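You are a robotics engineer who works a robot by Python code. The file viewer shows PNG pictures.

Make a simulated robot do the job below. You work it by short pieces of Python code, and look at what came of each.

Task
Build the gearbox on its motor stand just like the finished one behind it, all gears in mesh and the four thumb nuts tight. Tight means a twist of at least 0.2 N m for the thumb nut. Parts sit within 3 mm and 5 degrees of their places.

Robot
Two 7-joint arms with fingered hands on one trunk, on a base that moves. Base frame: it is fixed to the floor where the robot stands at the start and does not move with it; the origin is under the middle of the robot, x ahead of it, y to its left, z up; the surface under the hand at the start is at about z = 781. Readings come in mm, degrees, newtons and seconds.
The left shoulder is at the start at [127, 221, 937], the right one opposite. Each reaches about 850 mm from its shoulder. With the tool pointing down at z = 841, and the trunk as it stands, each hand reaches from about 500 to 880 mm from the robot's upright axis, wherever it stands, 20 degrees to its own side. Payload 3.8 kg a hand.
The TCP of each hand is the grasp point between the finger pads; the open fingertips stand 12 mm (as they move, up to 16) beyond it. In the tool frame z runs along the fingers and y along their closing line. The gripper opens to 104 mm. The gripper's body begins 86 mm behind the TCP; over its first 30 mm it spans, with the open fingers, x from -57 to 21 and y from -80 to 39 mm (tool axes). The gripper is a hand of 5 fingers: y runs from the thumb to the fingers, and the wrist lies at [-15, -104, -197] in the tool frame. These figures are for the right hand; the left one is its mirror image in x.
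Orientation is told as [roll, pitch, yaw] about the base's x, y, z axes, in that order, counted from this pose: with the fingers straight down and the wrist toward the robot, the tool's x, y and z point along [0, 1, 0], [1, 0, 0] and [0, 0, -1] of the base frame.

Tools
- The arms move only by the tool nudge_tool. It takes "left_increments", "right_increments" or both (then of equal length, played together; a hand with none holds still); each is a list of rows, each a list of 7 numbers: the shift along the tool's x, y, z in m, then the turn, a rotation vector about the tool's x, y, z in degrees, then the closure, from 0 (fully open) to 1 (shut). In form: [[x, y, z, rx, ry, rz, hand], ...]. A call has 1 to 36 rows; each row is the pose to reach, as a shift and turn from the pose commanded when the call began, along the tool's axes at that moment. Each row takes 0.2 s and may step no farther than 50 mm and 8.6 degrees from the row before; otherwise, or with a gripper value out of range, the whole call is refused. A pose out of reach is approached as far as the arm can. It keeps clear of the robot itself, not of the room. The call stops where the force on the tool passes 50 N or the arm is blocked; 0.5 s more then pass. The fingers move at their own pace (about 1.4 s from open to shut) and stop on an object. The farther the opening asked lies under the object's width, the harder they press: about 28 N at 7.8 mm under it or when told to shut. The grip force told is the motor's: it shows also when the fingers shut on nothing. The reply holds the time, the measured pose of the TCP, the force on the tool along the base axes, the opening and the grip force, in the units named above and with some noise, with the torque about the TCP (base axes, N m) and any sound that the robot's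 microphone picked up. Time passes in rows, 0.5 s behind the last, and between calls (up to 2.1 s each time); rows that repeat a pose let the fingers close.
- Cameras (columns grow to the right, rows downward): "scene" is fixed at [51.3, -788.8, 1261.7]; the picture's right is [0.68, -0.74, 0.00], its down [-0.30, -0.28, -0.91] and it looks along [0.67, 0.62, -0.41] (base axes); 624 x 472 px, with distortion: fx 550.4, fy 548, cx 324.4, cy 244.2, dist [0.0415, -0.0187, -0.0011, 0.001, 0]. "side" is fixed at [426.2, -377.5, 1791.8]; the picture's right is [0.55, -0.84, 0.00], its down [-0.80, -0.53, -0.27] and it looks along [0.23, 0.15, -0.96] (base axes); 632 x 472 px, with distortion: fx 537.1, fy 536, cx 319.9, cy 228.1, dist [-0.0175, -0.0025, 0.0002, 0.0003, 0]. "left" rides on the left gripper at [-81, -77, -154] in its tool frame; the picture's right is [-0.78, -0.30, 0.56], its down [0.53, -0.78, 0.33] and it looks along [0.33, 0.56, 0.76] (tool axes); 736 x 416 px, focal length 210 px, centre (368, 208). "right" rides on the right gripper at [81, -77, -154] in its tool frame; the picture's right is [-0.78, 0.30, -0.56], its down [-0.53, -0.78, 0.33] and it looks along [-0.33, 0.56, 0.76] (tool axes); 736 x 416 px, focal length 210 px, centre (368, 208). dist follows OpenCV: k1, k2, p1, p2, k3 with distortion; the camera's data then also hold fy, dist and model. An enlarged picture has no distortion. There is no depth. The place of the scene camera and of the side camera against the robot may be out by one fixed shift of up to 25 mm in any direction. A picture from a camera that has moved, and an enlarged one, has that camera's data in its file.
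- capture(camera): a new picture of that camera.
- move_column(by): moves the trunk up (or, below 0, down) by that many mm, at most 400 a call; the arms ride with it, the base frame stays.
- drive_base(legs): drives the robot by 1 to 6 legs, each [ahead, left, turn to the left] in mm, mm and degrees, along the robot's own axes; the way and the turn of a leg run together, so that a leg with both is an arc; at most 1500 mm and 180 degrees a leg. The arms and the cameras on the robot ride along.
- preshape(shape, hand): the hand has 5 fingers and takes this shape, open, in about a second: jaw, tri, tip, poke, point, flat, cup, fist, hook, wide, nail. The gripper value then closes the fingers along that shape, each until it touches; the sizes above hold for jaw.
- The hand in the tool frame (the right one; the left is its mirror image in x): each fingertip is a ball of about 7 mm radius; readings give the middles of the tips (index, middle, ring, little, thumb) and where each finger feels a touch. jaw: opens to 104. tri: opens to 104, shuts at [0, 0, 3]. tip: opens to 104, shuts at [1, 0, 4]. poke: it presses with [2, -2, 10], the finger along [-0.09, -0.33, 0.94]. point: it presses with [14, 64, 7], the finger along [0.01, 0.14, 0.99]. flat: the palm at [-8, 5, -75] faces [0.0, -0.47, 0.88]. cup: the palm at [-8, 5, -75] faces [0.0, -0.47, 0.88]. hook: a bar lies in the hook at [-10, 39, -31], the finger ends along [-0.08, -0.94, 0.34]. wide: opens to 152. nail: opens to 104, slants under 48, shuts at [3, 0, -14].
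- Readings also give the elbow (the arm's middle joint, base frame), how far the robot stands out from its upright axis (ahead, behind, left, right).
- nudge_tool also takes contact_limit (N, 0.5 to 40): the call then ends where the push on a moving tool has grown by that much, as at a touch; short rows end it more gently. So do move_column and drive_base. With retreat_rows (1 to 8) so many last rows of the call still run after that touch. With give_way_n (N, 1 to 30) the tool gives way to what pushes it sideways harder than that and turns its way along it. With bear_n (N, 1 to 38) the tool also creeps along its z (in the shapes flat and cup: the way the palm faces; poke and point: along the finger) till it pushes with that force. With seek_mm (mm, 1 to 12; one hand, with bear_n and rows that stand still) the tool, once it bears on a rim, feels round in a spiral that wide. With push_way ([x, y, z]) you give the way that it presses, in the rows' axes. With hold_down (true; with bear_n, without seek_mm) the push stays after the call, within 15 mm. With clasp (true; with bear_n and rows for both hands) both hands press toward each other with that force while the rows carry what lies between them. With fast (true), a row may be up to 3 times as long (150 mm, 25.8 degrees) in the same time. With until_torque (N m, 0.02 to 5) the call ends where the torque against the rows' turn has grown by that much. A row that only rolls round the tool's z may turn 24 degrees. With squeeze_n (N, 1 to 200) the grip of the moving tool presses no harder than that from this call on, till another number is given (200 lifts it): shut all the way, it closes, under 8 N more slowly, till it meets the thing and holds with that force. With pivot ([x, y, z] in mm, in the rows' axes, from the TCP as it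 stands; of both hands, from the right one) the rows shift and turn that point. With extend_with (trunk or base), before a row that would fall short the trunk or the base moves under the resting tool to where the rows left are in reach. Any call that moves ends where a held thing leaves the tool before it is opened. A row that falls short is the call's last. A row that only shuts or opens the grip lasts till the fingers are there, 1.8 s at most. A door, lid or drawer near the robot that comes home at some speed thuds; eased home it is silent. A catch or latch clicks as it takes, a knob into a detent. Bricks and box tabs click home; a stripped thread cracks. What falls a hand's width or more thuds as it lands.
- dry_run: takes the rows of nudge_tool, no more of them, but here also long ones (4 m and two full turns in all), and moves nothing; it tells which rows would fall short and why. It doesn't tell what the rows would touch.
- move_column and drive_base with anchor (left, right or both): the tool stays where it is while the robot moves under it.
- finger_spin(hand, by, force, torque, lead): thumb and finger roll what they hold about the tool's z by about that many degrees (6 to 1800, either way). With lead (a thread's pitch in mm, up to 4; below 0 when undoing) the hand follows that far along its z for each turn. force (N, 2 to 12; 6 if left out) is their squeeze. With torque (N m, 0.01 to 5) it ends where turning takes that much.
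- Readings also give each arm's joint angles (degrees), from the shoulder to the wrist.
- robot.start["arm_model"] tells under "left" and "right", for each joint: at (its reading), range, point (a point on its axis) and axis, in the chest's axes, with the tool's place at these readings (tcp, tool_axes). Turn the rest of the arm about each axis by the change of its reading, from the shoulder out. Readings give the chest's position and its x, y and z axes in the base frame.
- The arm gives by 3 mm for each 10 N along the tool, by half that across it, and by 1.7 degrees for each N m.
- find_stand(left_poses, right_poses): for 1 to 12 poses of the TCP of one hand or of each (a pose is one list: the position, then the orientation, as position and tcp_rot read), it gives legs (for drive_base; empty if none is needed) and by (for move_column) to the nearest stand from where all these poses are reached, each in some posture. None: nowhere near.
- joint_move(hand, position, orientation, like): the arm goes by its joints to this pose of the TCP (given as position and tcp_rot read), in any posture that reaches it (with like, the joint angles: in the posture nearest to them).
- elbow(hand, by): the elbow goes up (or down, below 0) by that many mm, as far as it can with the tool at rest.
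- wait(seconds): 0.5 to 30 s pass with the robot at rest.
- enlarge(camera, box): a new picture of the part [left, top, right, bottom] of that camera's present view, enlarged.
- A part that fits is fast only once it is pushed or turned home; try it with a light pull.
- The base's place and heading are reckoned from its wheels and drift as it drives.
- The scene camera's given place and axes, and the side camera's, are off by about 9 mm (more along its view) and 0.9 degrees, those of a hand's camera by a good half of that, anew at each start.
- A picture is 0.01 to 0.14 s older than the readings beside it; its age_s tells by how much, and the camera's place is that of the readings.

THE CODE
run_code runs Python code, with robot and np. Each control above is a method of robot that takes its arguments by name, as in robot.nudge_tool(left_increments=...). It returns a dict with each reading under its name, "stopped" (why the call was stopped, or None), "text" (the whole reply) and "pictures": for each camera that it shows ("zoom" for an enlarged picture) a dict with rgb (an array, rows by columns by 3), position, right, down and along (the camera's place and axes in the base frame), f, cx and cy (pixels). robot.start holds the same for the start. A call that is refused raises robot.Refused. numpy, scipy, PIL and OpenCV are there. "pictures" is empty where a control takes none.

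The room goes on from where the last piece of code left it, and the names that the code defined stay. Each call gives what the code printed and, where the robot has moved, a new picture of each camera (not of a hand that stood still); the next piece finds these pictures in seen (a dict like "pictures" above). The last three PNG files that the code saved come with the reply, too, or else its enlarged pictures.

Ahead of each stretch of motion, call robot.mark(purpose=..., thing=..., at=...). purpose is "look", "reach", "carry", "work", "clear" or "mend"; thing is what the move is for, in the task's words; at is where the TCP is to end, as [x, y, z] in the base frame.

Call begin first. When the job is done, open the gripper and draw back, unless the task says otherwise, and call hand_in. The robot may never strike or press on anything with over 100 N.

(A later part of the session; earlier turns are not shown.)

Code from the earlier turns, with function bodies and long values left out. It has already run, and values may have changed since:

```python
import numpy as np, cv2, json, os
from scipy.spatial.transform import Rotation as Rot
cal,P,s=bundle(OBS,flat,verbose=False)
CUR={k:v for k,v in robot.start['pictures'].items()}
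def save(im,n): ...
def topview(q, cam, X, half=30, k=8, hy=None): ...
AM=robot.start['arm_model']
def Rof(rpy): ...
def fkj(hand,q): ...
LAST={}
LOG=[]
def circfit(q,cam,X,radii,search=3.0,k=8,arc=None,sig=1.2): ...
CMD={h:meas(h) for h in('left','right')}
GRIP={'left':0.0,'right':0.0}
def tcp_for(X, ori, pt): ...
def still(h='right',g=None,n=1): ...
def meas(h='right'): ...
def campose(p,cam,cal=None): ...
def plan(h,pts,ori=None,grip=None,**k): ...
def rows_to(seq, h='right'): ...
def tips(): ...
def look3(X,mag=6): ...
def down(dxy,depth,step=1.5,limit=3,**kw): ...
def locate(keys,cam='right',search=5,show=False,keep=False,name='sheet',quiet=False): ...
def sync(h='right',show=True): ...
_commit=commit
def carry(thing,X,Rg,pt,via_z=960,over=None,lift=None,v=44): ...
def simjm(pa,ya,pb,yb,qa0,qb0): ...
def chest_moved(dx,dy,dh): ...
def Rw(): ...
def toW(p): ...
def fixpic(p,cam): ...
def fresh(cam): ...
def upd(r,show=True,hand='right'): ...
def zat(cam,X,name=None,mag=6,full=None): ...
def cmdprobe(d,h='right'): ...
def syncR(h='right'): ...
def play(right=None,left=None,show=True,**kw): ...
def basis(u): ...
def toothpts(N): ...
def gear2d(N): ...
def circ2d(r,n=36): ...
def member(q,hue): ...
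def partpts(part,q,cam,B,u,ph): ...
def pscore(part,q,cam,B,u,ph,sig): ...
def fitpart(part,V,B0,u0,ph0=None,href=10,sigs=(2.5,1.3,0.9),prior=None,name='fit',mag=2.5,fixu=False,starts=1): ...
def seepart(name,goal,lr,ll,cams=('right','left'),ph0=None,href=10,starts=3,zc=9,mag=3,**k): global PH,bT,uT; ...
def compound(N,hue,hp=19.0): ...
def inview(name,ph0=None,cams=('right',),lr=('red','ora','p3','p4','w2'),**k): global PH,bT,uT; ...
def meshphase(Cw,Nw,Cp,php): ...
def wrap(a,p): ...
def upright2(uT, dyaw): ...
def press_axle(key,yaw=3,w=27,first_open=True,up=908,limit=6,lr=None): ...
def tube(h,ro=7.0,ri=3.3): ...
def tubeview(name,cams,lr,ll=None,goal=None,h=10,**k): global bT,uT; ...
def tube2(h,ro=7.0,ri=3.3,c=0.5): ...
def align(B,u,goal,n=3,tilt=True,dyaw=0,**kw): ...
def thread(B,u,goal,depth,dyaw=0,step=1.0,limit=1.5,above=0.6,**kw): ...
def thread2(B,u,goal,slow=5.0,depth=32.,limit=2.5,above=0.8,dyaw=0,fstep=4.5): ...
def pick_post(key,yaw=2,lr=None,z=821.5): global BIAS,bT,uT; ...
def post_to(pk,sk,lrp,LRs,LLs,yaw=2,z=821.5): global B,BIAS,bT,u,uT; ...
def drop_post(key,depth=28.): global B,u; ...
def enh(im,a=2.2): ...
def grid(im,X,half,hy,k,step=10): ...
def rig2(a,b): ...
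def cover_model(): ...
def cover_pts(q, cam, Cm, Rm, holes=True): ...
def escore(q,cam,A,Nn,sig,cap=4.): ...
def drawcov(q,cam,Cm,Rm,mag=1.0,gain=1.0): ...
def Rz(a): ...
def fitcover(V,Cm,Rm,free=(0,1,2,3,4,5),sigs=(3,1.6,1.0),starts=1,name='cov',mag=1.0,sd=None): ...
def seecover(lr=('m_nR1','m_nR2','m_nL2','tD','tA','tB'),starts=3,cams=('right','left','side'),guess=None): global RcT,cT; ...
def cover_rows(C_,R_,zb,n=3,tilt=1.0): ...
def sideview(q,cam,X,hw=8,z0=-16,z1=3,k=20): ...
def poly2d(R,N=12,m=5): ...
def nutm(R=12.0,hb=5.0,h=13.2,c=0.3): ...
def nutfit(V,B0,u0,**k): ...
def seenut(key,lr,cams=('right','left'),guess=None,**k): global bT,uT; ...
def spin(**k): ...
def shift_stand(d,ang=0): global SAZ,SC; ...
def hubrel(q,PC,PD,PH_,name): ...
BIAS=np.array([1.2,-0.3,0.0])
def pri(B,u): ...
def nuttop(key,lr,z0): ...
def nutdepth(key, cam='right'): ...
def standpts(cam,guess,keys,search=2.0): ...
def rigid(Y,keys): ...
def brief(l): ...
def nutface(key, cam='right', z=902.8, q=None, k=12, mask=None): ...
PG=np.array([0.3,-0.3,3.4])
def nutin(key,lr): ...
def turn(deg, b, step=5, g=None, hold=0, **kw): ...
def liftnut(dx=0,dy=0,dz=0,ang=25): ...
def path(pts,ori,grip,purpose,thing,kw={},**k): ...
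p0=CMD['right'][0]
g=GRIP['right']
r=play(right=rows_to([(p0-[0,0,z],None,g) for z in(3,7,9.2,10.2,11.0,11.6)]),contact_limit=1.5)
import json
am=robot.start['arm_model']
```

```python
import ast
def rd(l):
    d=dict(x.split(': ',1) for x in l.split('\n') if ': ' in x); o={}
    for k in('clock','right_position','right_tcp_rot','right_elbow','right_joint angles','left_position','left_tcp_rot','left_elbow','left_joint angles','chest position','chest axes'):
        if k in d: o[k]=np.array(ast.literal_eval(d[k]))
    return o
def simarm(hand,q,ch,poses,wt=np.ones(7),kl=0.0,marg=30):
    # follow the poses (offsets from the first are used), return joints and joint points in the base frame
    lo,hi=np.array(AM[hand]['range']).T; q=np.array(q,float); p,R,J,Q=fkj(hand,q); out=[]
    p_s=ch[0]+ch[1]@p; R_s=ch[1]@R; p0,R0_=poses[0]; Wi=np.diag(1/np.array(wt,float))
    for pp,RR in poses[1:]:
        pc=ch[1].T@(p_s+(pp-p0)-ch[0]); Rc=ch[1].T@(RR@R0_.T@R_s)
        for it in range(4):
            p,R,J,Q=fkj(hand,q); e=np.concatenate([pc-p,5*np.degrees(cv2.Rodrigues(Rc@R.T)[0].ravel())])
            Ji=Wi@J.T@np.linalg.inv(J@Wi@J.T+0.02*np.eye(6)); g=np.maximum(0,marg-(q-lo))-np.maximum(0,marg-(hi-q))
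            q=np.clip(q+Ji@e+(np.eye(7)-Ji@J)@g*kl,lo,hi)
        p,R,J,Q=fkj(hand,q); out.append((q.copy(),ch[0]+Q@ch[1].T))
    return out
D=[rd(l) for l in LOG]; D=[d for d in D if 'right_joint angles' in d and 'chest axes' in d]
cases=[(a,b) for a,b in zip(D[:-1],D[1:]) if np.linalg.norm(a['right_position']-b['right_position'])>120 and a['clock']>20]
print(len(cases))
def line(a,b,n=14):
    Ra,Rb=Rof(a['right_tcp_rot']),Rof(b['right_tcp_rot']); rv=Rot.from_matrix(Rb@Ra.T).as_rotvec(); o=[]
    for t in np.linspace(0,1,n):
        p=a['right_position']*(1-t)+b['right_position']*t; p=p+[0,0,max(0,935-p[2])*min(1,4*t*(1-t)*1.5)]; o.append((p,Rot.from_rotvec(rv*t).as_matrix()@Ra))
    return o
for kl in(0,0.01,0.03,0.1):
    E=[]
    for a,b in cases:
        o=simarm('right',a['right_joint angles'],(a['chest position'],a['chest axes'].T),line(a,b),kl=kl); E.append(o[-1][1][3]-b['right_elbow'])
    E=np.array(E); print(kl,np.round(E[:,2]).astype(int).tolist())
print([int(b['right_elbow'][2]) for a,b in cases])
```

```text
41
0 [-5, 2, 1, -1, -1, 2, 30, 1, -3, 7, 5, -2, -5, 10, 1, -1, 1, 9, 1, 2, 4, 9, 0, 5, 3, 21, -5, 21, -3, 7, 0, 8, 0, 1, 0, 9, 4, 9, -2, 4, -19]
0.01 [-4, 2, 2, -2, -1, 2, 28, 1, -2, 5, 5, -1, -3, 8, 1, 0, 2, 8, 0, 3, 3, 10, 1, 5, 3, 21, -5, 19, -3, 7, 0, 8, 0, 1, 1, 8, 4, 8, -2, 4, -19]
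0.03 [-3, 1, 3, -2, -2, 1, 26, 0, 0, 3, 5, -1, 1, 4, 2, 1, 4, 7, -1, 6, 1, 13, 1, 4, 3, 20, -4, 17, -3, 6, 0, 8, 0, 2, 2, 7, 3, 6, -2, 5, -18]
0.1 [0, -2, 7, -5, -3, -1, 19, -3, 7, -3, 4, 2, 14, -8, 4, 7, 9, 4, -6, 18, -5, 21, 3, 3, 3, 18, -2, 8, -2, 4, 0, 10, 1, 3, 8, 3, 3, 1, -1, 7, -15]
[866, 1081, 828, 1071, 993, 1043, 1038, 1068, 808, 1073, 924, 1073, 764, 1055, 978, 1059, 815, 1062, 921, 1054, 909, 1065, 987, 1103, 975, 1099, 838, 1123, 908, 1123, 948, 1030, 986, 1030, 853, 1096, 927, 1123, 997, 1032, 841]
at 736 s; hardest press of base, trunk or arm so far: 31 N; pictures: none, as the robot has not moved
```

```python
def elbowpath(rows,h='right'):
    p0,Rc=CMD[h]; Rb=Rw().T; poses=[(Rb@p0,Rb@Rc)]+[(Rb@(p0+Rc@np.array(r[:3])*1000),Rb@Rc@Rot.from_rotvec(np.radians(r[3:6])).as_matrix()) for r in rows]
    o=simarm(h,LAST[h+'_joint angles'],(np.array(LAST['chest position']),np.array(LAST['chest axes']).T),poses,kl=0.03)
    E=np.array([x[1][3] for x in o]); dx=np.maximum(0,375-E[:,0]); clear=np.hypot(dx,np.maximum(0,E[:,2]-782)); i=np.argmin(clear)
    lo,hi=np.array(AM[h]['range']).T; Qs=np.array([x[0] for x in o])
    print('elbow: nearest the table',np.round(E[i]),'gap %.0f'%clear[i],'| end',np.round(E[-1]),'q',np.round(o[-1][0]),'margin %.0f'%np.minimum(Qs-lo,hi-Qs).min()); return clear[i]
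def path(pts,ori,grip,purpose,thing,kw={},h='right',dry=False,**k):
    k.setdefault('blend',34); k.setdefault('v',44); k.setdefault('acc',10)
    rows=plan(h,pts,ori,grip,**k); d=robot.dry_run(**{h+'_increments':rows})['text']
    if not d.startswith('every'): print(d); return None
    if elbowpath(rows,h)<100: print('ELBOW TOO LOW'); return None
    if dry: return rows
    robot.mark(purpose=purpose,thing=thing,at=[float(x) for x in pts[-1]])
    r=play(**{h:rows},**kw)
    if h=='right': tips()
    print('elbow',r[h+'_elbow']); return r
robot.mark(purpose='mend',thing='thumb nut',at=CMD['right'][0].tolist())
r=play(right=still(g=0.62))
locate(['n1'],search=3); pt,Rt=meas()
Y,s,vis=circfit(zat('right',[721,-330,798.7]),'right',[721.5,-330,798.7],[3.4,11.9],3.0); P['n3']=Y*[1,1,0]+[0,0,798.8]; print('nut set at',P['n3'])
p0=CMD['right'][0]; Rn=Rof([0,0,-4.7]); tgt=tcp_for([P['tB'][0],P['tB'][1],898.8],Rn,PG)-[1.0,-0.3,0.5]
r=path([[p0[0],p0[1],900],[670,-190,955],[tgt[0],tgt[1],955],tgt],Rn,0.62,'mend','thumb nut',ospan=(.1,.8))
b=nutin('tB',['tA','tB','m_nR1','m_nR2','m_nL2','x1'])
```

```text
t=737.6 stop:  | pos [721.7, -330.6, 797.0] rot [-0.5, -0.2, np.float64(10.21)] F [0.5, -0.4, 0.3] M [-0.02, 0.01, 0.0] w 40.7 gf 0.1
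   >> hardest press of base, trunk or arm so far: 31 N | stops so far: 1
right corr [ 0.03 -0.01  0.06 -0.   -0.01 -0.  ] n 1 dropped [] rms 0.02 | true [ 721.95 -331.85  797.57] [-0.39 -0.27 10.23] minus cmd [ 1.51 -0.61  0.25]
nut set at [ 722.25 -331.14  798.8 ]
elbow: nearest the table [ 335. -497.  928.] gap 152 | end [ 495. -286. 1046.] q [ -38.  139.   88.  112.   78. -103.   94.] margin 7
t=741.5 stop:  | pos [586.3, 42.4, 900.0] rot [-0.3, -0.6, np.float64(-4.49)] F [-0.9, 1.5, 5.7] M [0.04, -0.19, 0.0] w 40.4 gf 0.2
   >> hardest press of base, trunk or arm so far: 31 N | stops so far: 1
tips [[0.2, 26.2, 4.2], [-9.3, -3.8, -48.1], [0.2, -27.9, 2.7]] ['right_touch: [[2.9, 28.2, 11.7], -, -, -, -]']
elbow [484.4, -288.9, 1063.9]
right corr [-1.41  0.04  0.21 -0.02 -0.06  0.08] n 4 dropped ['tB', 'm_nL2'] rms 0.52 | true [584.81  42.33 900.87] [-0.32 -0.59 -4.46] minus cmd [-3.65  0.26 -0.83]
stud in tool [0.12 3.13 2.2 ] tip off [-1.22  0.09  0.  ]
at 742 s; hardest press of base, trunk or arm so far: 31 N; pictures: scene, right, side, 3387_zoom.png, 3388_zoom.png, 3389_zoom.png
```

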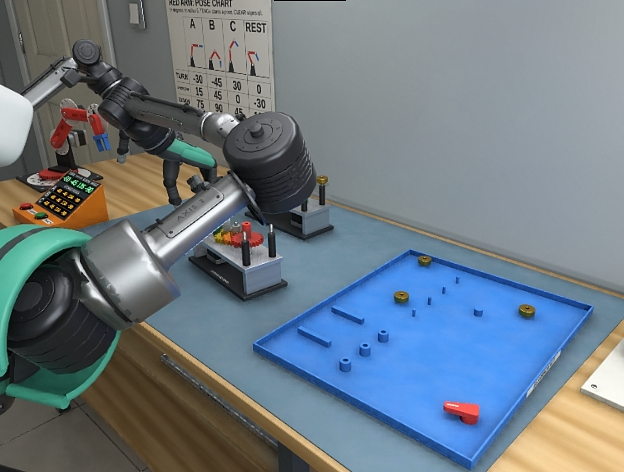

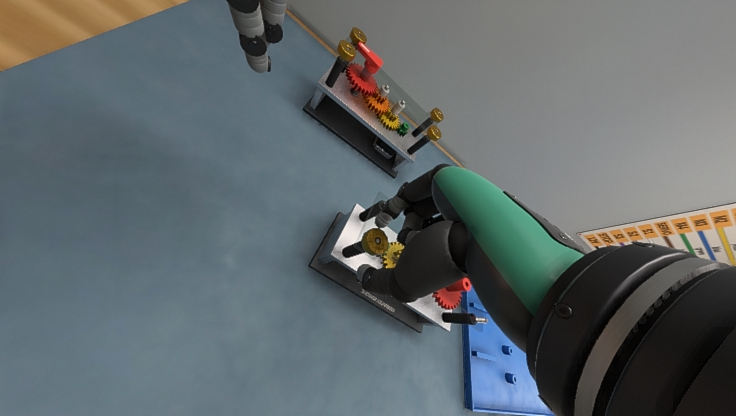

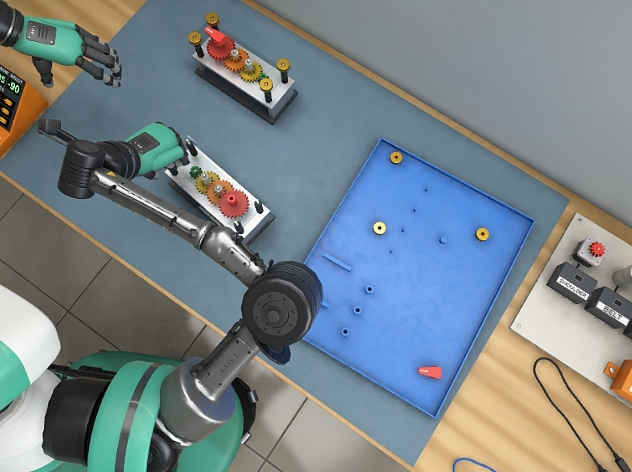

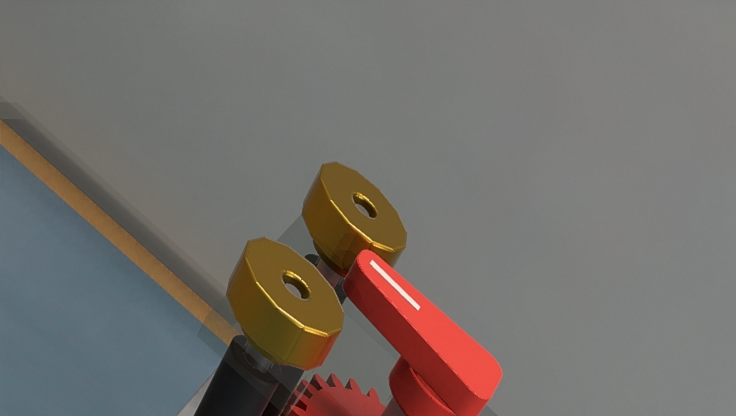

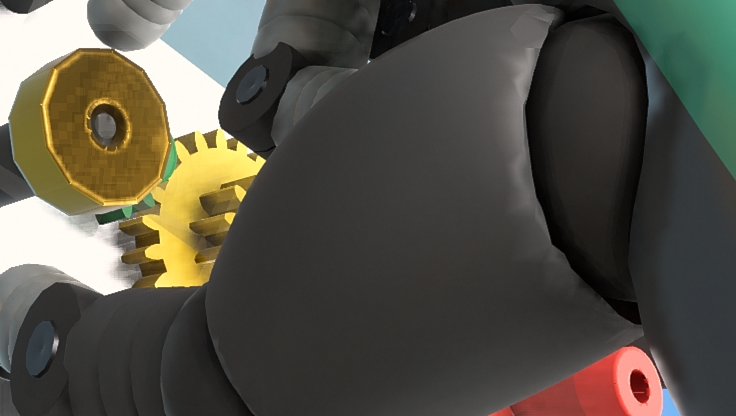

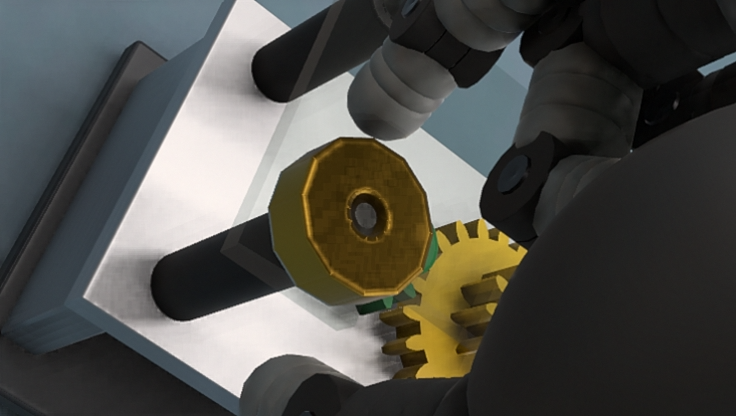

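```python
p0,Rc=CMD['right']
r=play(right=rows_to([(p0+[0.5,0,2.2],None,0.62),(p0+[2.2,-0.2,3.6],None,0.62),(p0+[3.4,-0.3,3.6],None,0.63)])); tips()
locate(['tA','m_nR1','m_nR2','m_nL2'],search=2.5,show=True)
b=nutin('tB',['tA','m_nR1','m_nR2','m_nL2'])
Yn,ph,rr,vis=nutface('tB'); print('flats',ph,Yn-P['tB'])
```

```text
t=742.7 stop:  | pos [590.3, 42.7, 902.1] rot [-0.7, -0.3, np.float64(-4.49)] F [0.8, 0.2, 0.4] M [0.01, 0.01, 0.03] w 37.2 gf 0.0
   >> hardest press of base, trunk or arm so far: 31 N | stops so far: 1
tips [[0.2, 26.2, 4.2], [-9.3, -3.8, -48.1], [0.2, -27.9, 2.7]] []
right corr [ 0.3  -0.03 -0.75  0.07  0.06 -0.01] n 3 dropped ['tA'] rms 0.46 | true [592.25  41.5  901.86] [-0.48 -0.31 -4.52] minus cmd [ 0.39 -0.28 -3.44]
right corr [ 0.11  0.02 -0.63  0.09  0.07 -0.04] n 3 dropped ['tA'] rms 0.37 | true [592.    41.57 901.94] [-0.46 -0.3  -4.55] minus cmd [ 0.14 -0.2  -3.36]
stud in tool [ 0.74 -1.7   3.22] tip off [1.19 0.32 0.  ]
flats 26.358330612766807 [1.31 0.27 0.89]
at 743 s; hardest press of base, trunk or arm so far: 31 N; pictures: scene, right, side, sheet.png
```

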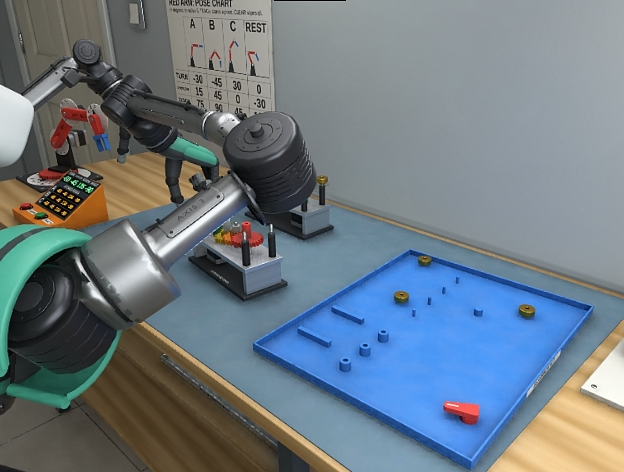

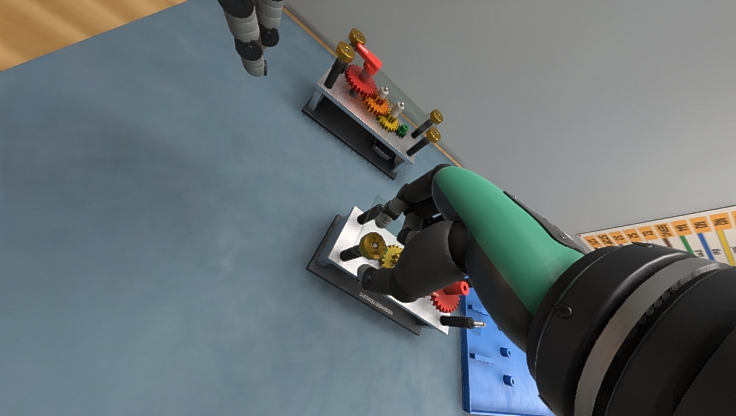

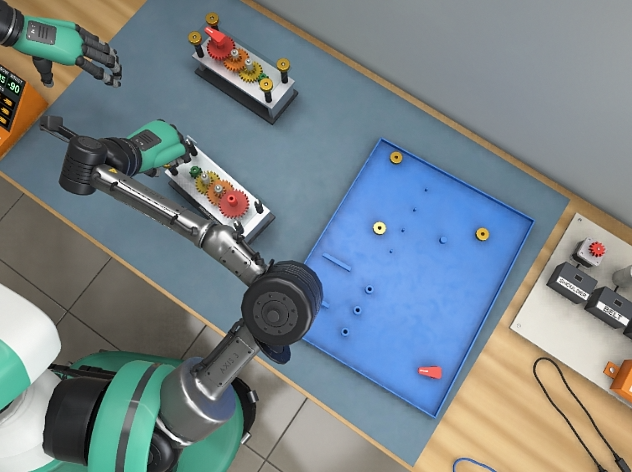

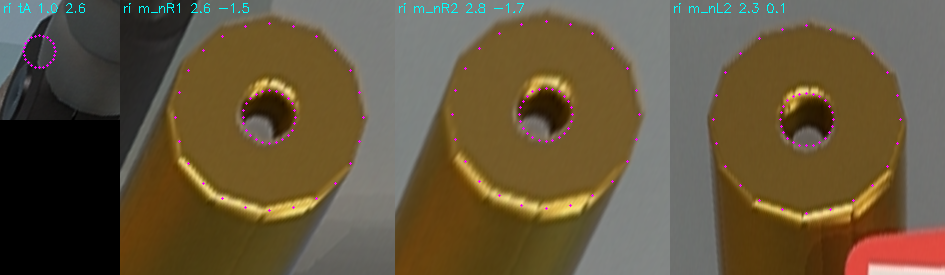

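```python
print(LOG[-1]); sync(); syncR()
p0,Rc=CMD['right']; A=p0+Rc@PG
rows=rows_to([(A+Rz(a)@(p0-A),Rz(a)@Rc,1.0) for a in range(5,61,5)]); print(robot.dry_run(right_increments=rows)['text'][:200]); elbowpath(rows)
```

```text
clock: 742.7
left_position: [619.4, 242.0, 939.8]
left_tcp_rot: [-0.2, 0.0, -54.3]
left_force: [0.0, -0.1, 0.6]
left_moment: [0.03, -0.01, -0.02]
left_gripper_width: 103.6
left_gripper_force: 0.0
left_shape: jaw
left_fingertips: [[-6.1, 58.1, 2.8], [10.5, 58.8, 4.0], [28.9, 60.0, -1.1], [43.1, 56.5, -19.5], [0.5, -58.6, 2.5]]
left_joint angles: [119.2, 13.5, -52.1, 50.6, 93.0, -94.7, -38.8]
left_elbow: [282.0, 340.1, 972.3]
right_position: [590.3, 44.6, 902.1]
right_tcp_rot: [-0.7, -0.3, -4.3]
right_force: [0.8, 0.2, 0.4]
right_moment: [0.01, 0.01, 0.03]
right_gripper_width: 37.2
right_gripper_force: 0.0
right_shape: tip
right_fingertips: [[0.2, 26.2, 4.2], [-9.3, -3.8, -48.1], [-25.5, -6.5, -55.5], [-35.3, -8.6, -61.9], [0.2, -27.9, 2.7]]
right_joint angles: [-30.7, 139.4, 80.9, 111.4, 81.9, -98.7, 94.7]
right_elbow: [484.4, -288.9, 1063.9]
right joints allow a turn about the tool's z of: [20.0, -160.0]
trunk travel left (down, up): [-49.0, 407.0]
robot x, y, heading: [21.9, -76.9, 25.0]
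stands out: [741.0, 360.0, 346.0, 454.0]
chest position: [105.4, -36.4, 949.3]
chest axes: [[0.8215, 0.3852, -0.4204], [-0.4246, 0.9054, 0.0], [0.3806, 0.1785, 0.9073]]
hardest press of base, trunk or arm so far: 31 N
stops so far: 1
   sync [589.91  41.87 902.01] moved [-1.95  0.1  -3.29]
   syncR [-0.37 -0.4  -4.44] [1. 1. 1.]
every row is in reach
right fingertips at the last pose, as now bent (base frame): [[605.0, 65.0, 898.0], [595.0, 36.0, 950.0], [606.0, 24.0, 958.0], [615.0, 17.0, 964.0], [574.0, 21.0, 899.0]]
elbow: nearest the table [ 477. -361. 1015.] gap 233 | end [ 477. -361. 1015.] q [-38. 122.  88. 113.  94. -70.  28.] margin 9
at 743 s; hardest press of base, trunk or arm so far: 31 N; pictures: scene, side
```

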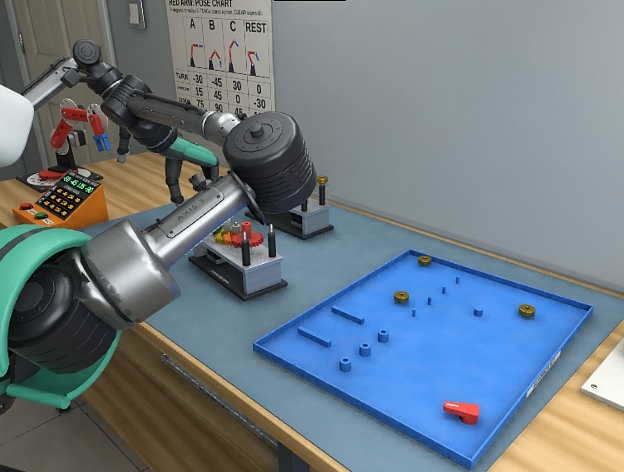

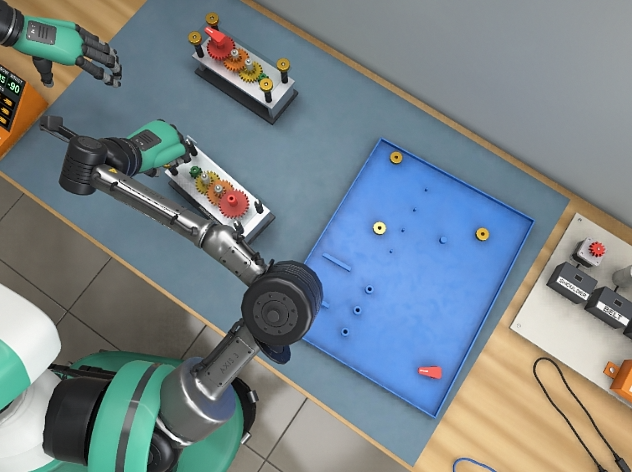

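```python
def commit(h,rows,r):
    if r['stopped']:
        fresh(h); _commit(h,rows,r); syncR(h); sync(h)
    else: _commit(h,rows,r)
p0,Rc=CMD['right']; Rn=Rof([0,0,-4]); robot.mark(purpose='mend',thing='thumb nut',at=p0.tolist())
r=play(right=rows_to([(p0+Rc@[0.45,-1.4,-0.5],Rn,0.68)]))
r=spin(by=-80,force=12)
b=nutin('tB',['m_nR1','m_nR2','m_nL2'])
Yn,ph,rr,vis=nutface('tB'); print('flats',ph,Yn-P['tB']); save(vis,'tv')
```

```text
t=743.3 stop:  | pos [590.2, 43.2, 902.4] rot [-0.2, 0.2, np.float64(-3.99)] F [0.2, -0.3, -0.4] M [-0.02, -0.01, 0.01] w 32.8 gf 0.1
   >> hardest press of base, trunk or arm so far: 31 N | stops so far: 1
t=756.4 stop:  | pos [590.2, 43.1, 902.2] rot [-0.2, 0.2, np.float64(-3.99)] F [0.2, -0.4, -0.3] M [0.01, 0.0, 0.03] w 27.5 gf 0.0
   >> hardest press of base, trunk or arm so far: 31 N | stops so far: 1 | fingers rolled: -79.0 | strokes: 5
tips [[0.6, 19.8, 3.6], [-7.9, -3.3, -51.3], [-0.4, -23.6, 3.5]] ['right_mean force: [0.77, -0.12, 0.01]']
   syncR [-0.    0.04 -4.02] [1. 1. 1.]
   sync [589.04  42.3  902.07] moved [ 0.49 -0.13 -0.43]
right corr [-0.23 -0.34 -0.39 -0.21  0.11  0.03] n 3 dropped [] rms 0.67 | true [589.57  41.23 903.71] [-0.38  0.11 -3.97] minus cmd [ 0.53 -1.07  1.64]
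stud in tool [-0.54  0.14  5.01] tip off [ 0.47 -1.44  0.  ]
flats 28.745266830998457 [ 1.07 -1.37  0.89]
at 756 s; hardest press of base, trunk or arm so far: 31 N; pictures: scene, right, side, tv.png
```

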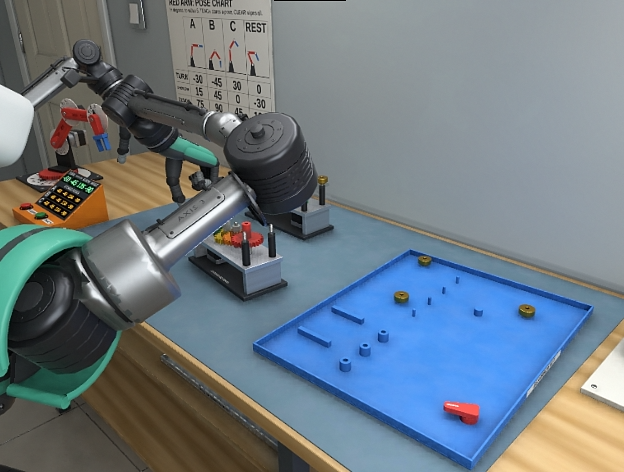

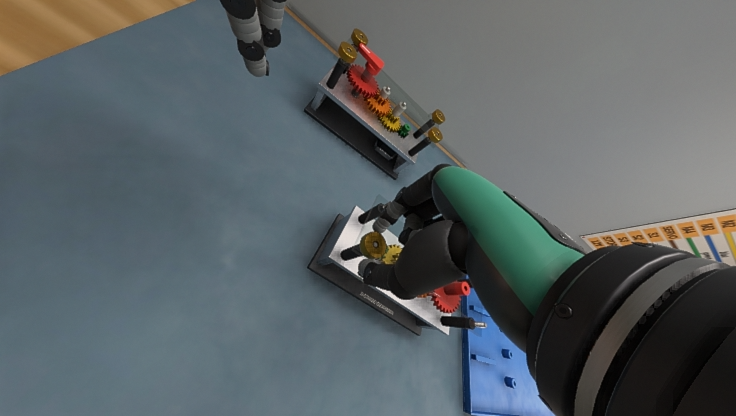

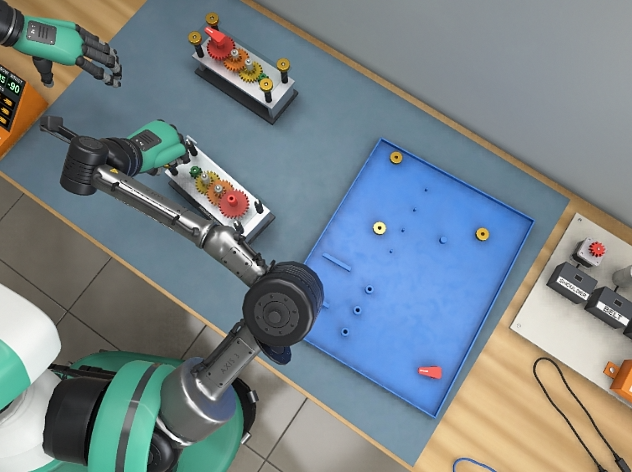

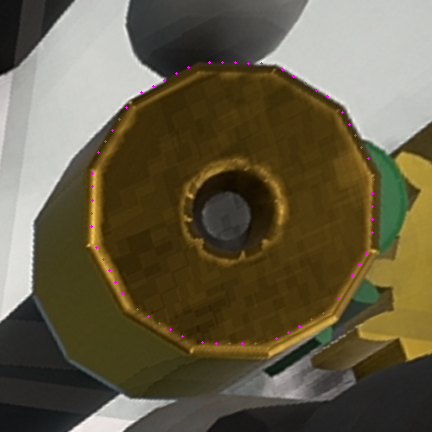

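```python
r=play(right=[[-0.0003,0.0002,0,0,0,0,0.76],[-0.0003,0.0002,0,0,0,0,1.0],[-0.0003,0.0002,0,0,0,0,1.0]],squeeze_n=22); tips()
r=turn(32,[0.2,0.6,3.2],step=4,hold=2)
b=nutin('tB',['tA','m_nR1','m_nR2','m_nL2'])
Yn,ph,rr,vis=nutface('tB'); print('flats',ph,Yn-P['tB']); save(vis,'tv')
```

```text
t=758.0 stop:  | pos [589.9, 41.0, 903.5] rot [-0.2, 0.2, np.float64(-3.99)] F [0.7, 0.2, 0.4] M [0.0, -0.06, 0.0] w 19.4 gf 22.1
   >> hardest press of base, trunk or arm so far: 31 N | stops so far: 1
tips [[1.6, 14.8, 3.8], [-8.9, -3.1, -53.3], [0.3, -16.7, 3.1]] ['right_mean force: [0.49, 0.08, 0.09]', 'right_touch: [[0.6, 11.2, 3.2], -, -, -, [1.0, -12.1, 2.6]]']
t=760.1 stop:  | pos [590.0, 41.0, 903.6] rot [0.2, 0.1, np.float64(27.91)] F [1.4, 0.3, -0.6] M [0.04, 0.0, -0.04] w 18.1 gf 22.5
   >> hardest press of base, trunk or arm so far: 31 N | stops so far: 1
tips [[0.4, 15.2, 4.0], [-9.7, -2.3, -59.5], [1.6, -15.7, 2.1]] ['right_mean force: [1.81, 0.08, 0.24]', 'right_touch: [[-0.3, 11.4, 3.6], -, -, -, [2.2, -11.4, 2.0]]']
right corr [ 0.75  0.08  0.25  0.02  0.04 -0.19] n 3 dropped ['m_nL2'] rms 0.94 | true [590.62  40.94 903.32] [ 0.18  0.06 27.74] minus cmd [ 1.22 -0.75  1.25]
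stud in tool [0.41 0.03 4.62] tip off [ 1.25 -0.77  0.  ]
flats 20.903276695425003 [ 1.66 -1.09  0.89]
at 760 s; hardest press of base, trunk or arm so far: 31 N; pictures: scene, right, side, tv.png
```

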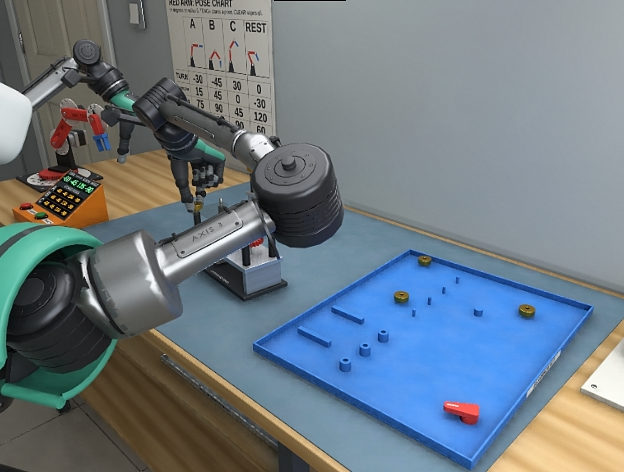

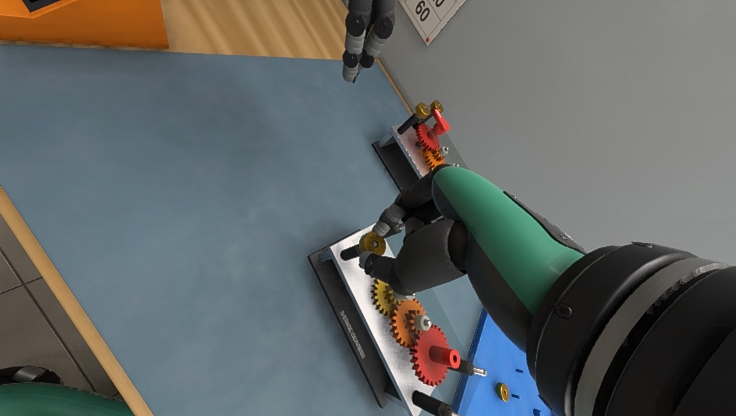

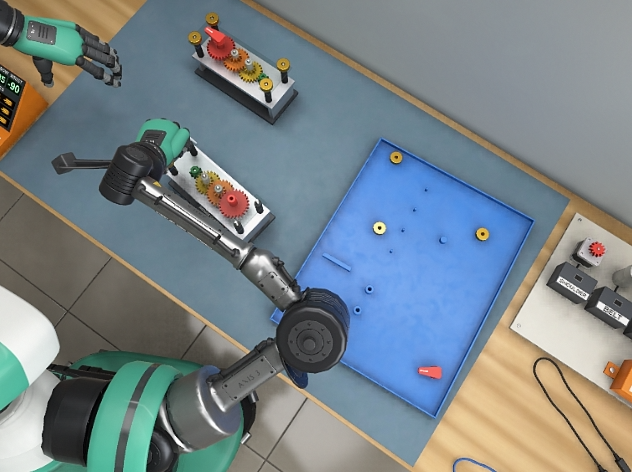

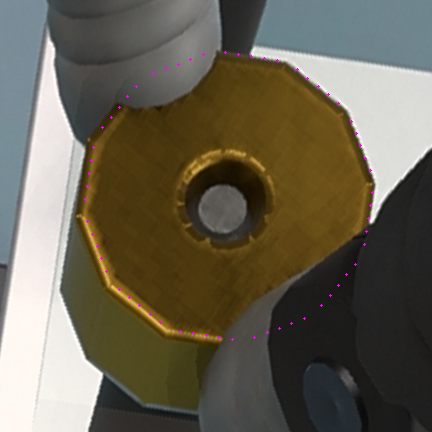

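```python
r=turn(20,[0.4,0.0,3.2],step=5)
r=spin(by=-470,force=6)
def nutrise(key,lr,z0):
    locate(lr,search=2.5,quiet=True); q=zat('right',P[key]); pt,Rt=meas()
    Y,s,vis=circfit(q,'right',[P[key][0],P[key][1],z0],[3.4,12.0],3.0,k=12)
    C,_=campose(q,'right'); d=Y-C; t=((P[key][:2]-C[:2])@d[:2])/(d[:2]@d[:2]); X=C+d*t
    print('nut top %.2f'%X[2],'off',X[:2]-P[key][:2],'knob in tool',Rt.T@(X-[0,0,4]-pt)); return X,vis
for k in('left',): locate(['tA','n1','m_nR1','m_nR2','x1'],cam='left',search=2.5)
q=zat('left',P['tB']); save(np.hstack([topview(q,'left',P['tB']+[0,0,2],18,12),topview(zat('right',P['tB']),'right',P['tB']+[0,0,2],18,12)]),'tv')
```

```text
t=761.5 stop:  | pos [589.5, 41.5, 903.7] rot [0.1, 0.1, np.float64(48.11)] F [0.2, 1.8, -0.5] M [0.05, -0.05, -0.05] w 17.8 gf 22.0
   >> hardest press of base, trunk or arm so far: 31 N | stops so far: 1
tips [[0.0, 15.7, 3.9], [-9.7, -2.3, -59.5], [-0.1, -15.8, 2.3]] ['right_touch: [[0.6, 12.9, 4.1], -, -, -, [0.7, -10.8, 1.7]]']
t=785.8 stop:  | pos [589.6, 41.1, 903.5] rot [0.0, 0.1, np.float64(47.91)] F [0.2, -0.5, 0.6] M [0.03, -0.01, 0.03] w 25.9 gf 0.0
   >> hardest press of base, trunk or arm so far: 31 N | stops so far: 1 | fingers rolled: -423.0 | strokes: 12
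tips [[9.9, 17.9, 3.5], [-8.3, -3.1, -52.0], [-9.2, -17.7, 2.0]] []
   syncR [ 0.    0.03 47.99] [1. 1. 1.]
   sync [589.12  41.77 902.03] moved [-0.38 -0.01 -0.04]
left corr [ 0.47 -0.17 -0.79  0.01 -0.01 -0.01] n 5 dropped [] rms 0.76
at 786 s; hardest press of base, trunk or arm so far: 31 N; pictures: scene, right, side, tv.png
```

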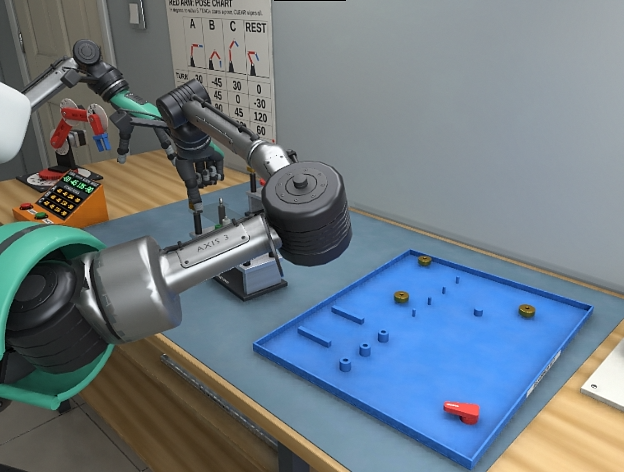

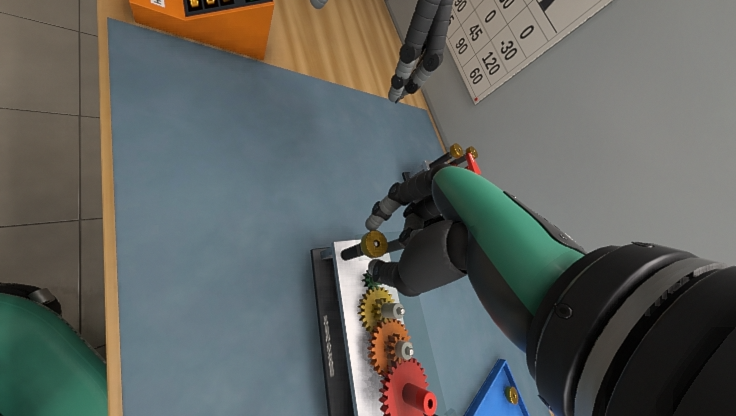

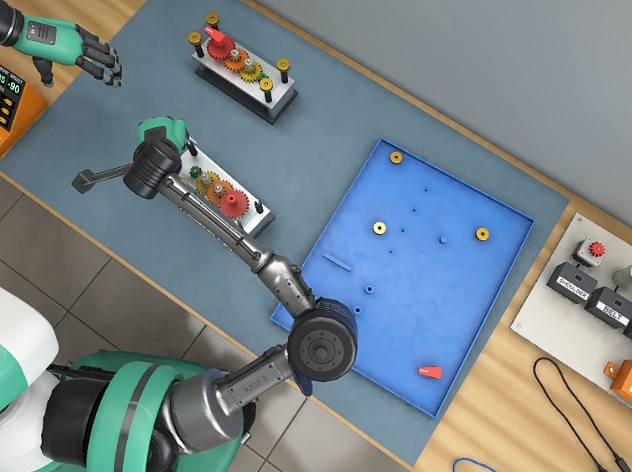

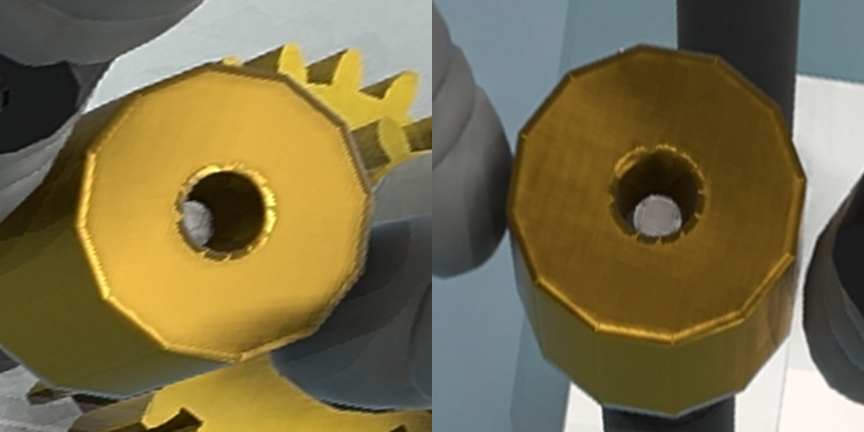

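```python
g=GRIP['right']
r=play(right=[[0,0,-0.0010,0,0,0,g]],show=False); r=spin(by=-470,force=6)
g=GRIP['right']
r=play(right=[[0,0,-0.0015,0,0,0,g]],show=False); r=spin(by=-470,force=6)
locate(['tA','n1','m_nR1','m_nR2','x1'],cam='left',search=2.5); locate(['x1','x2','rt'],search=2.5)
V=[(zat(c,P['tB']),c) for c in('right','left')]
Bn,un,pn=nutfit(V,P['tB']+[0,0,-7.5],np.array([0,0,1.]),fixu=True); pt,Rt=meas(); print(Bn+[0,0,13],Bn-P['tB'],'knob in tool',Rt.T@(Bn+[0,0,9]-pt))
```

```text
>> hardest press of base, trunk or arm so far: 31 N | stops so far: 1
t=813.2 stop:  | pos [589.6, 41.6, 903.8] rot [0.0, 0.1, np.float64(47.91)] F [-0.4, 0.1, 0.5] M [0.0, -0.03, -0.03] w 27.9 gf 0.0
   >> hardest press of base, trunk or arm so far: 31 N | stops so far: 1 | fingers rolled: -457.0 | strokes: 12
tips [[6.0, 19.8, 4.5], [-7.4, -3.0, -50.8], [-5.9, -21.0, 2.6]] ['right_mean force: [1.19, 1.37, 0.18]']
   syncR [-0.01  0.04 48.01] [1. 1. 1.]
   sync [589.33  41.56 903.35] moved [ 0.21 -0.21  0.32]
   >> hardest press of base, trunk or arm so far: 31 N | stops so far: 1
t=840.4 stop:  | pos [590.7, 41.9, 904.7] rot [0.0, 0.1, np.float64(47.91)] F [-0.2, 0.6, 0.7] M [0.03, -0.02, -0.01] w 27.2 gf 0.2
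   >> hardest press of base, trunk or arm so far: 31 N | stops so far: 1 | fingers rolled: -458.0 | strokes: 12
tips [[4.2, 19.7, 4.0], [-8.4, -3.6, -51.3], [-2.7, -22.3, 3.2]] ['right_mean force: [0.83, 0.59, -0.18]']
   syncR [ 0.06  0.05 47.93] [1. 1. 1.]
   sync [589.22  41.59 904.9 ] moved [-0.11  0.03  0.05]
left corr [ 0.08  0.12 -0.4  -0.    0.04  0.01] n 5 dropped [] rms 0.37
right corr [ 0.28  0.14  0.97 -0.02 -0.07 -0.01] n 3 dropped [] rms 0.34 | true [589.73  41.76 905.4 ] [-0.03  0.09 47.86] minus cmd [0.51 0.16 0.5 ]
[589.36  41.86 906.93] [ 0.17 -0.23 -7.98] knob in tool [ 0.35 -0.17  2.47]
at 840 s; hardest press of base, trunk or arm so far: 31 N; pictures: scene, side, fit.png
```

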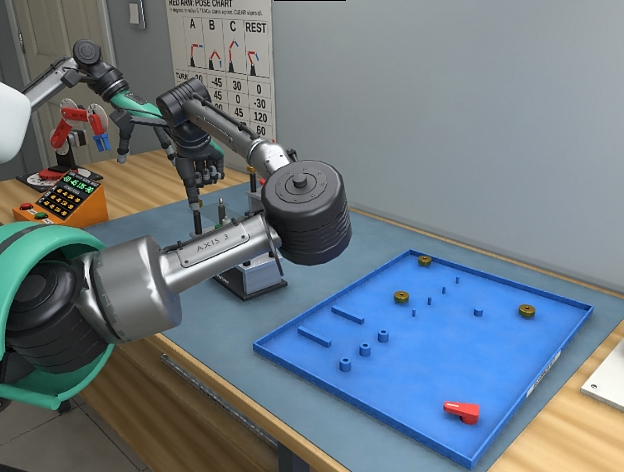

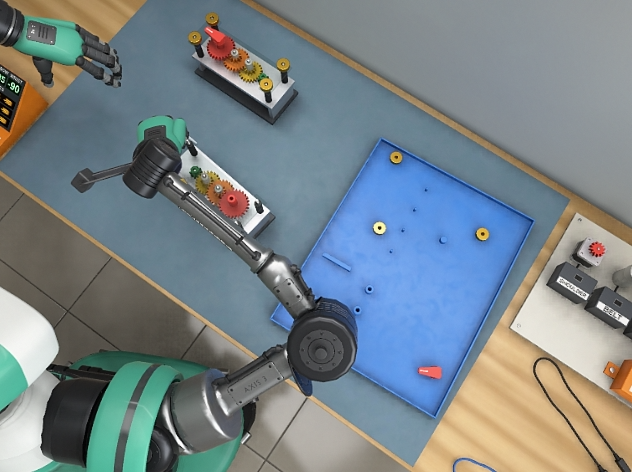

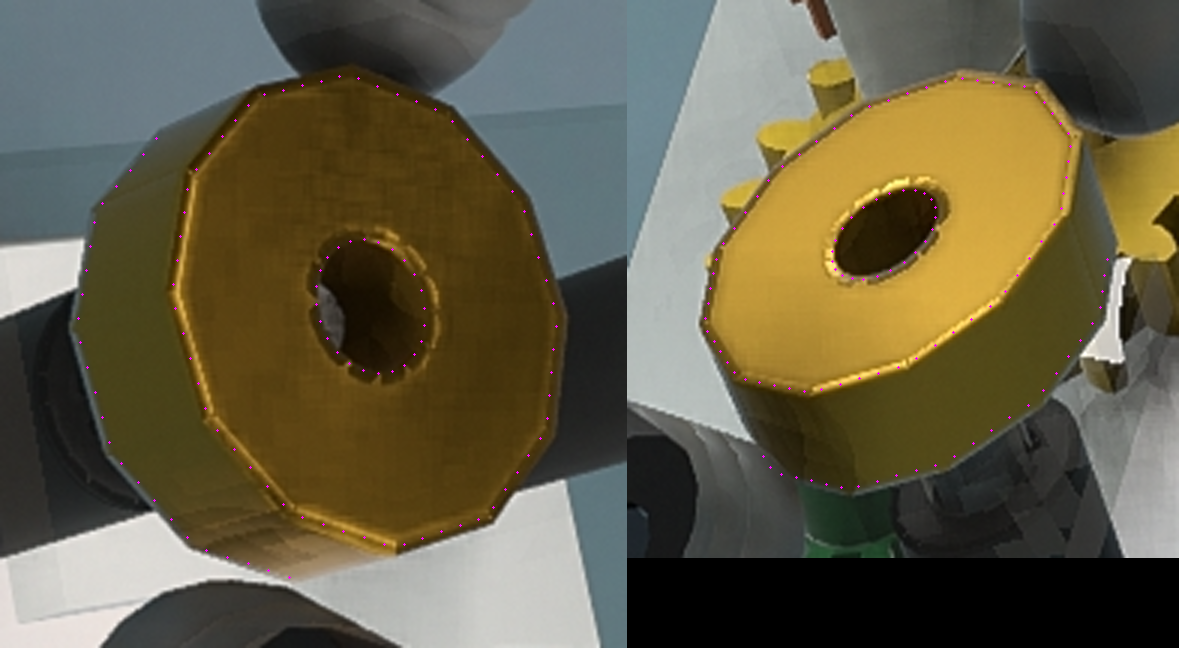

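```python
r=spin(by=-114,force=6)
r=liftnut(0,0,-0.8,15)
look3(P['tB']+[0,0,5])
```

```text
t=851.4 stop:  | pos [590.7, 42.0, 904.6] rot [0.0, 0.1, np.float64(47.91)] F [0.3, 0.5, 0.6] M [0.0, 0.0, 0.02] w 26.6 gf 0.1
   >> hardest press of base, trunk or arm so far: 31 N | stops so far: 1 | fingers rolled: -115.0 | strokes: 4
tips [[1.6, 21.4, 5.8], [-7.8, -2.8, -51.0], [-0.1, -22.3, 3.0]] ['right_mean force: [-0.14, 0.24, 0.24]']
   syncR [ 0.    0.05 47.97] [1. 1. 1.]
   sync [589.34  41.77 904.46] moved [ 0.12  0.17 -0.43]
t=852.8 stop:  | pos [590.5, 41.5, 905.2] rot [0.0, 0.1, np.float64(47.91)] F [0.0, 0.5, 0.1] M [0.0, 0.0, -0.01] w 24.2 gf 5.6
   >> hardest press of base, trunk or arm so far: 31 N | stops so far: 1
tips [[0.9, 16.4, 4.2], [-8.2, -3.0, -53.2], [1.2, -16.2, 1.9]] ['right_mean force: [0.17, 0.11, 0.14]', 'right_touch: [[0.2, 12.6, 3.3], -, -, -, [1.8, -11.2, 2.1]]']
t=854.8 stop:  | pos [589.0, 42.2, 916.7] rot [0.1, 0.2, np.float64(62.91)] F [0.7, 0.3, -0.7] M [-0.04, 0.02, 0.02] w 22.4 gf 6.0
   >> hardest press of base, trunk or arm so far: 31 N | stops so far: 1
tips [[1.1, 17.3, 2.8], [-9.0, -2.1, -59.6], [-0.6, -17.4, 2.5]] ['right_touch: [[0.8, 11.9, 3.5], -, -, -, [1.0, -10.8, 3.5]]']
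at 855 s; hardest press of base, trunk or arm so far: 31 N; pictures: scene, right, side, look.png
```

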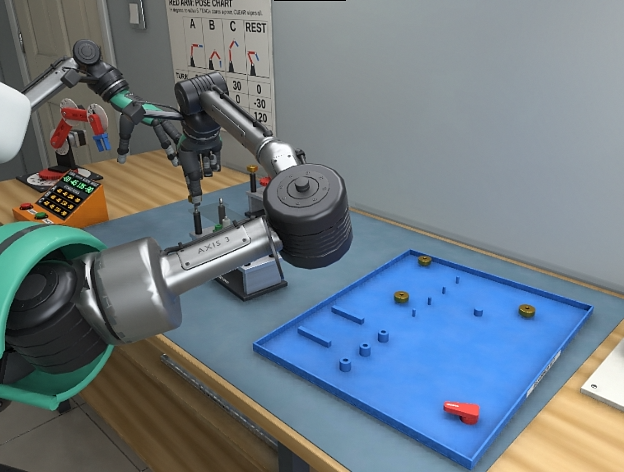

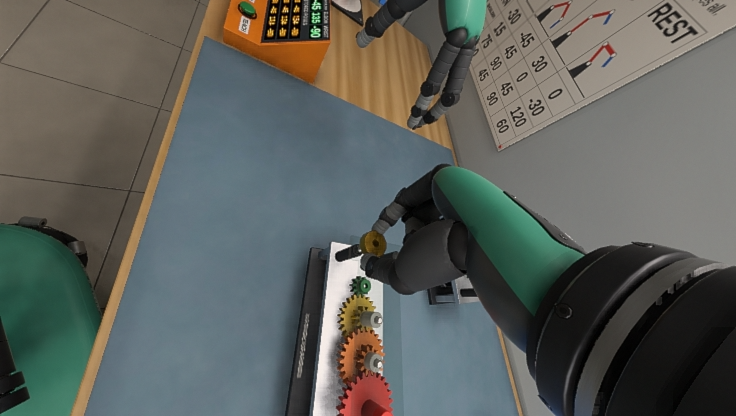

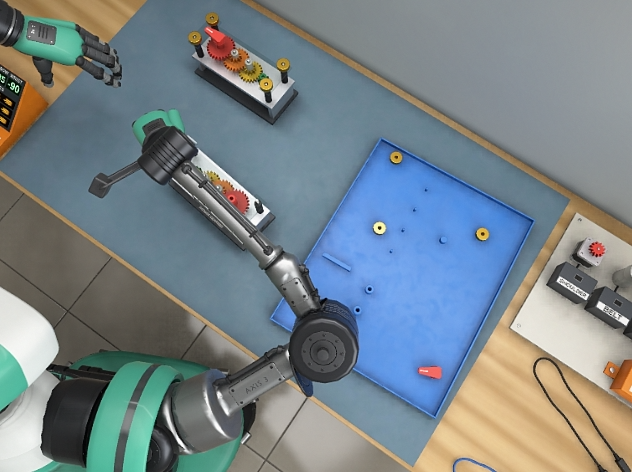

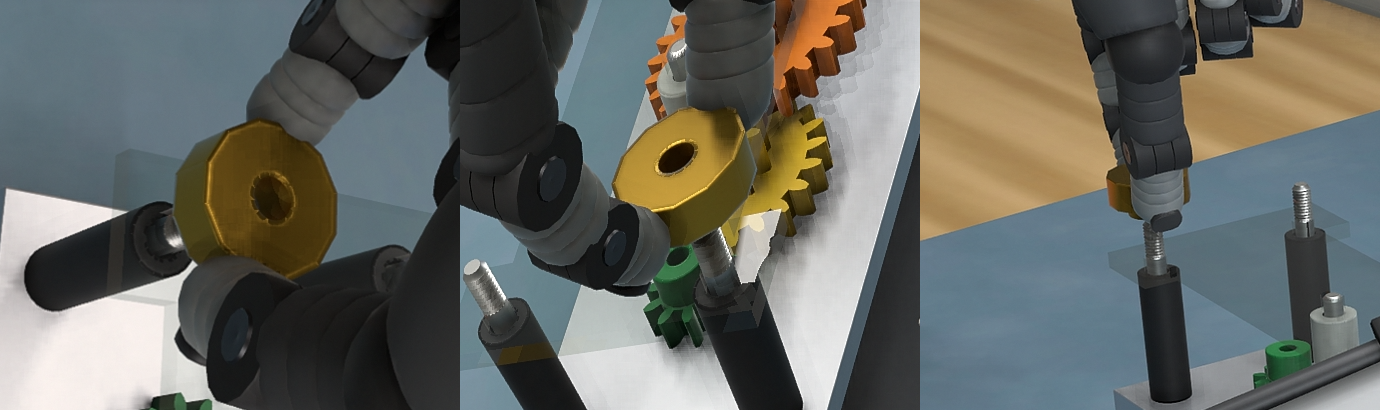

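```python
p0=CMD['right'][0]; Rn=Rof([0,0,0]); t1=tcp_for([765,-292,785.8+3.0],Rn,[0.6,0.3,12.2])-BIAS
r=path([[p0[0],p0[1],945],[660,-140,945],[t1[0],t1[1],880],t1],Rn,None,'mend','thumb nut',ospan=(0.15,0.85))
if r is not None:
    r=down((0,0),3.6,step=0.9,limit=1.5); tips()
    look3(np.array([765,-292,795.]))
```

```text
elbow: nearest the table [ 383. -473.  944.] gap 162 | end [ 383. -473.  944.] q [-42.  91.  77. 100.  70. -70.  38.] margin 23
t=858.6 stop:  | pos [762.4, -291.2, 801.6] rot [0.0, 0.1, np.float64(0.21)] F [-0.7, 0.0, 0.0] M [0.04, 0.0, -0.01] w 20.0 gf 6.0
   >> hardest press of base, trunk or arm so far: 31 N | stops so far: 1
tips [[-0.5, 16.6, 3.7], [-9.0, -3.1, -58.4], [1.0, -16.8, 3.3]] ['right_touch: [[0.1, 13.2, 3.8], -, -, -, [2.3, -11.4, 2.9]]']
elbow [382.6, -475.5, 936.2]
t=859.6 stop:  | pos [763.5, -291.8, 798.3] rot [0.0, 0.1, np.float64(0.21)] F [0.4, 0.2, 0.6] M [-0.03, -0.03, 0.01] w 20.0 gf 5.9
   >> hardest press of base, trunk or arm so far: 31 N | stops so far: 1
tips [[-0.5, 16.6, 3.7], [-9.0, -3.1, -58.4], [-0.3, -17.3, 2.7]] ['right_touch: [[-1.1, 12.0, 3.8], -, -, -, [0.9, -11.1, 3.3]]']
at 860 s; hardest press of base, trunk or arm so far: 31 N; pictures: scene, right, side, look.png
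```

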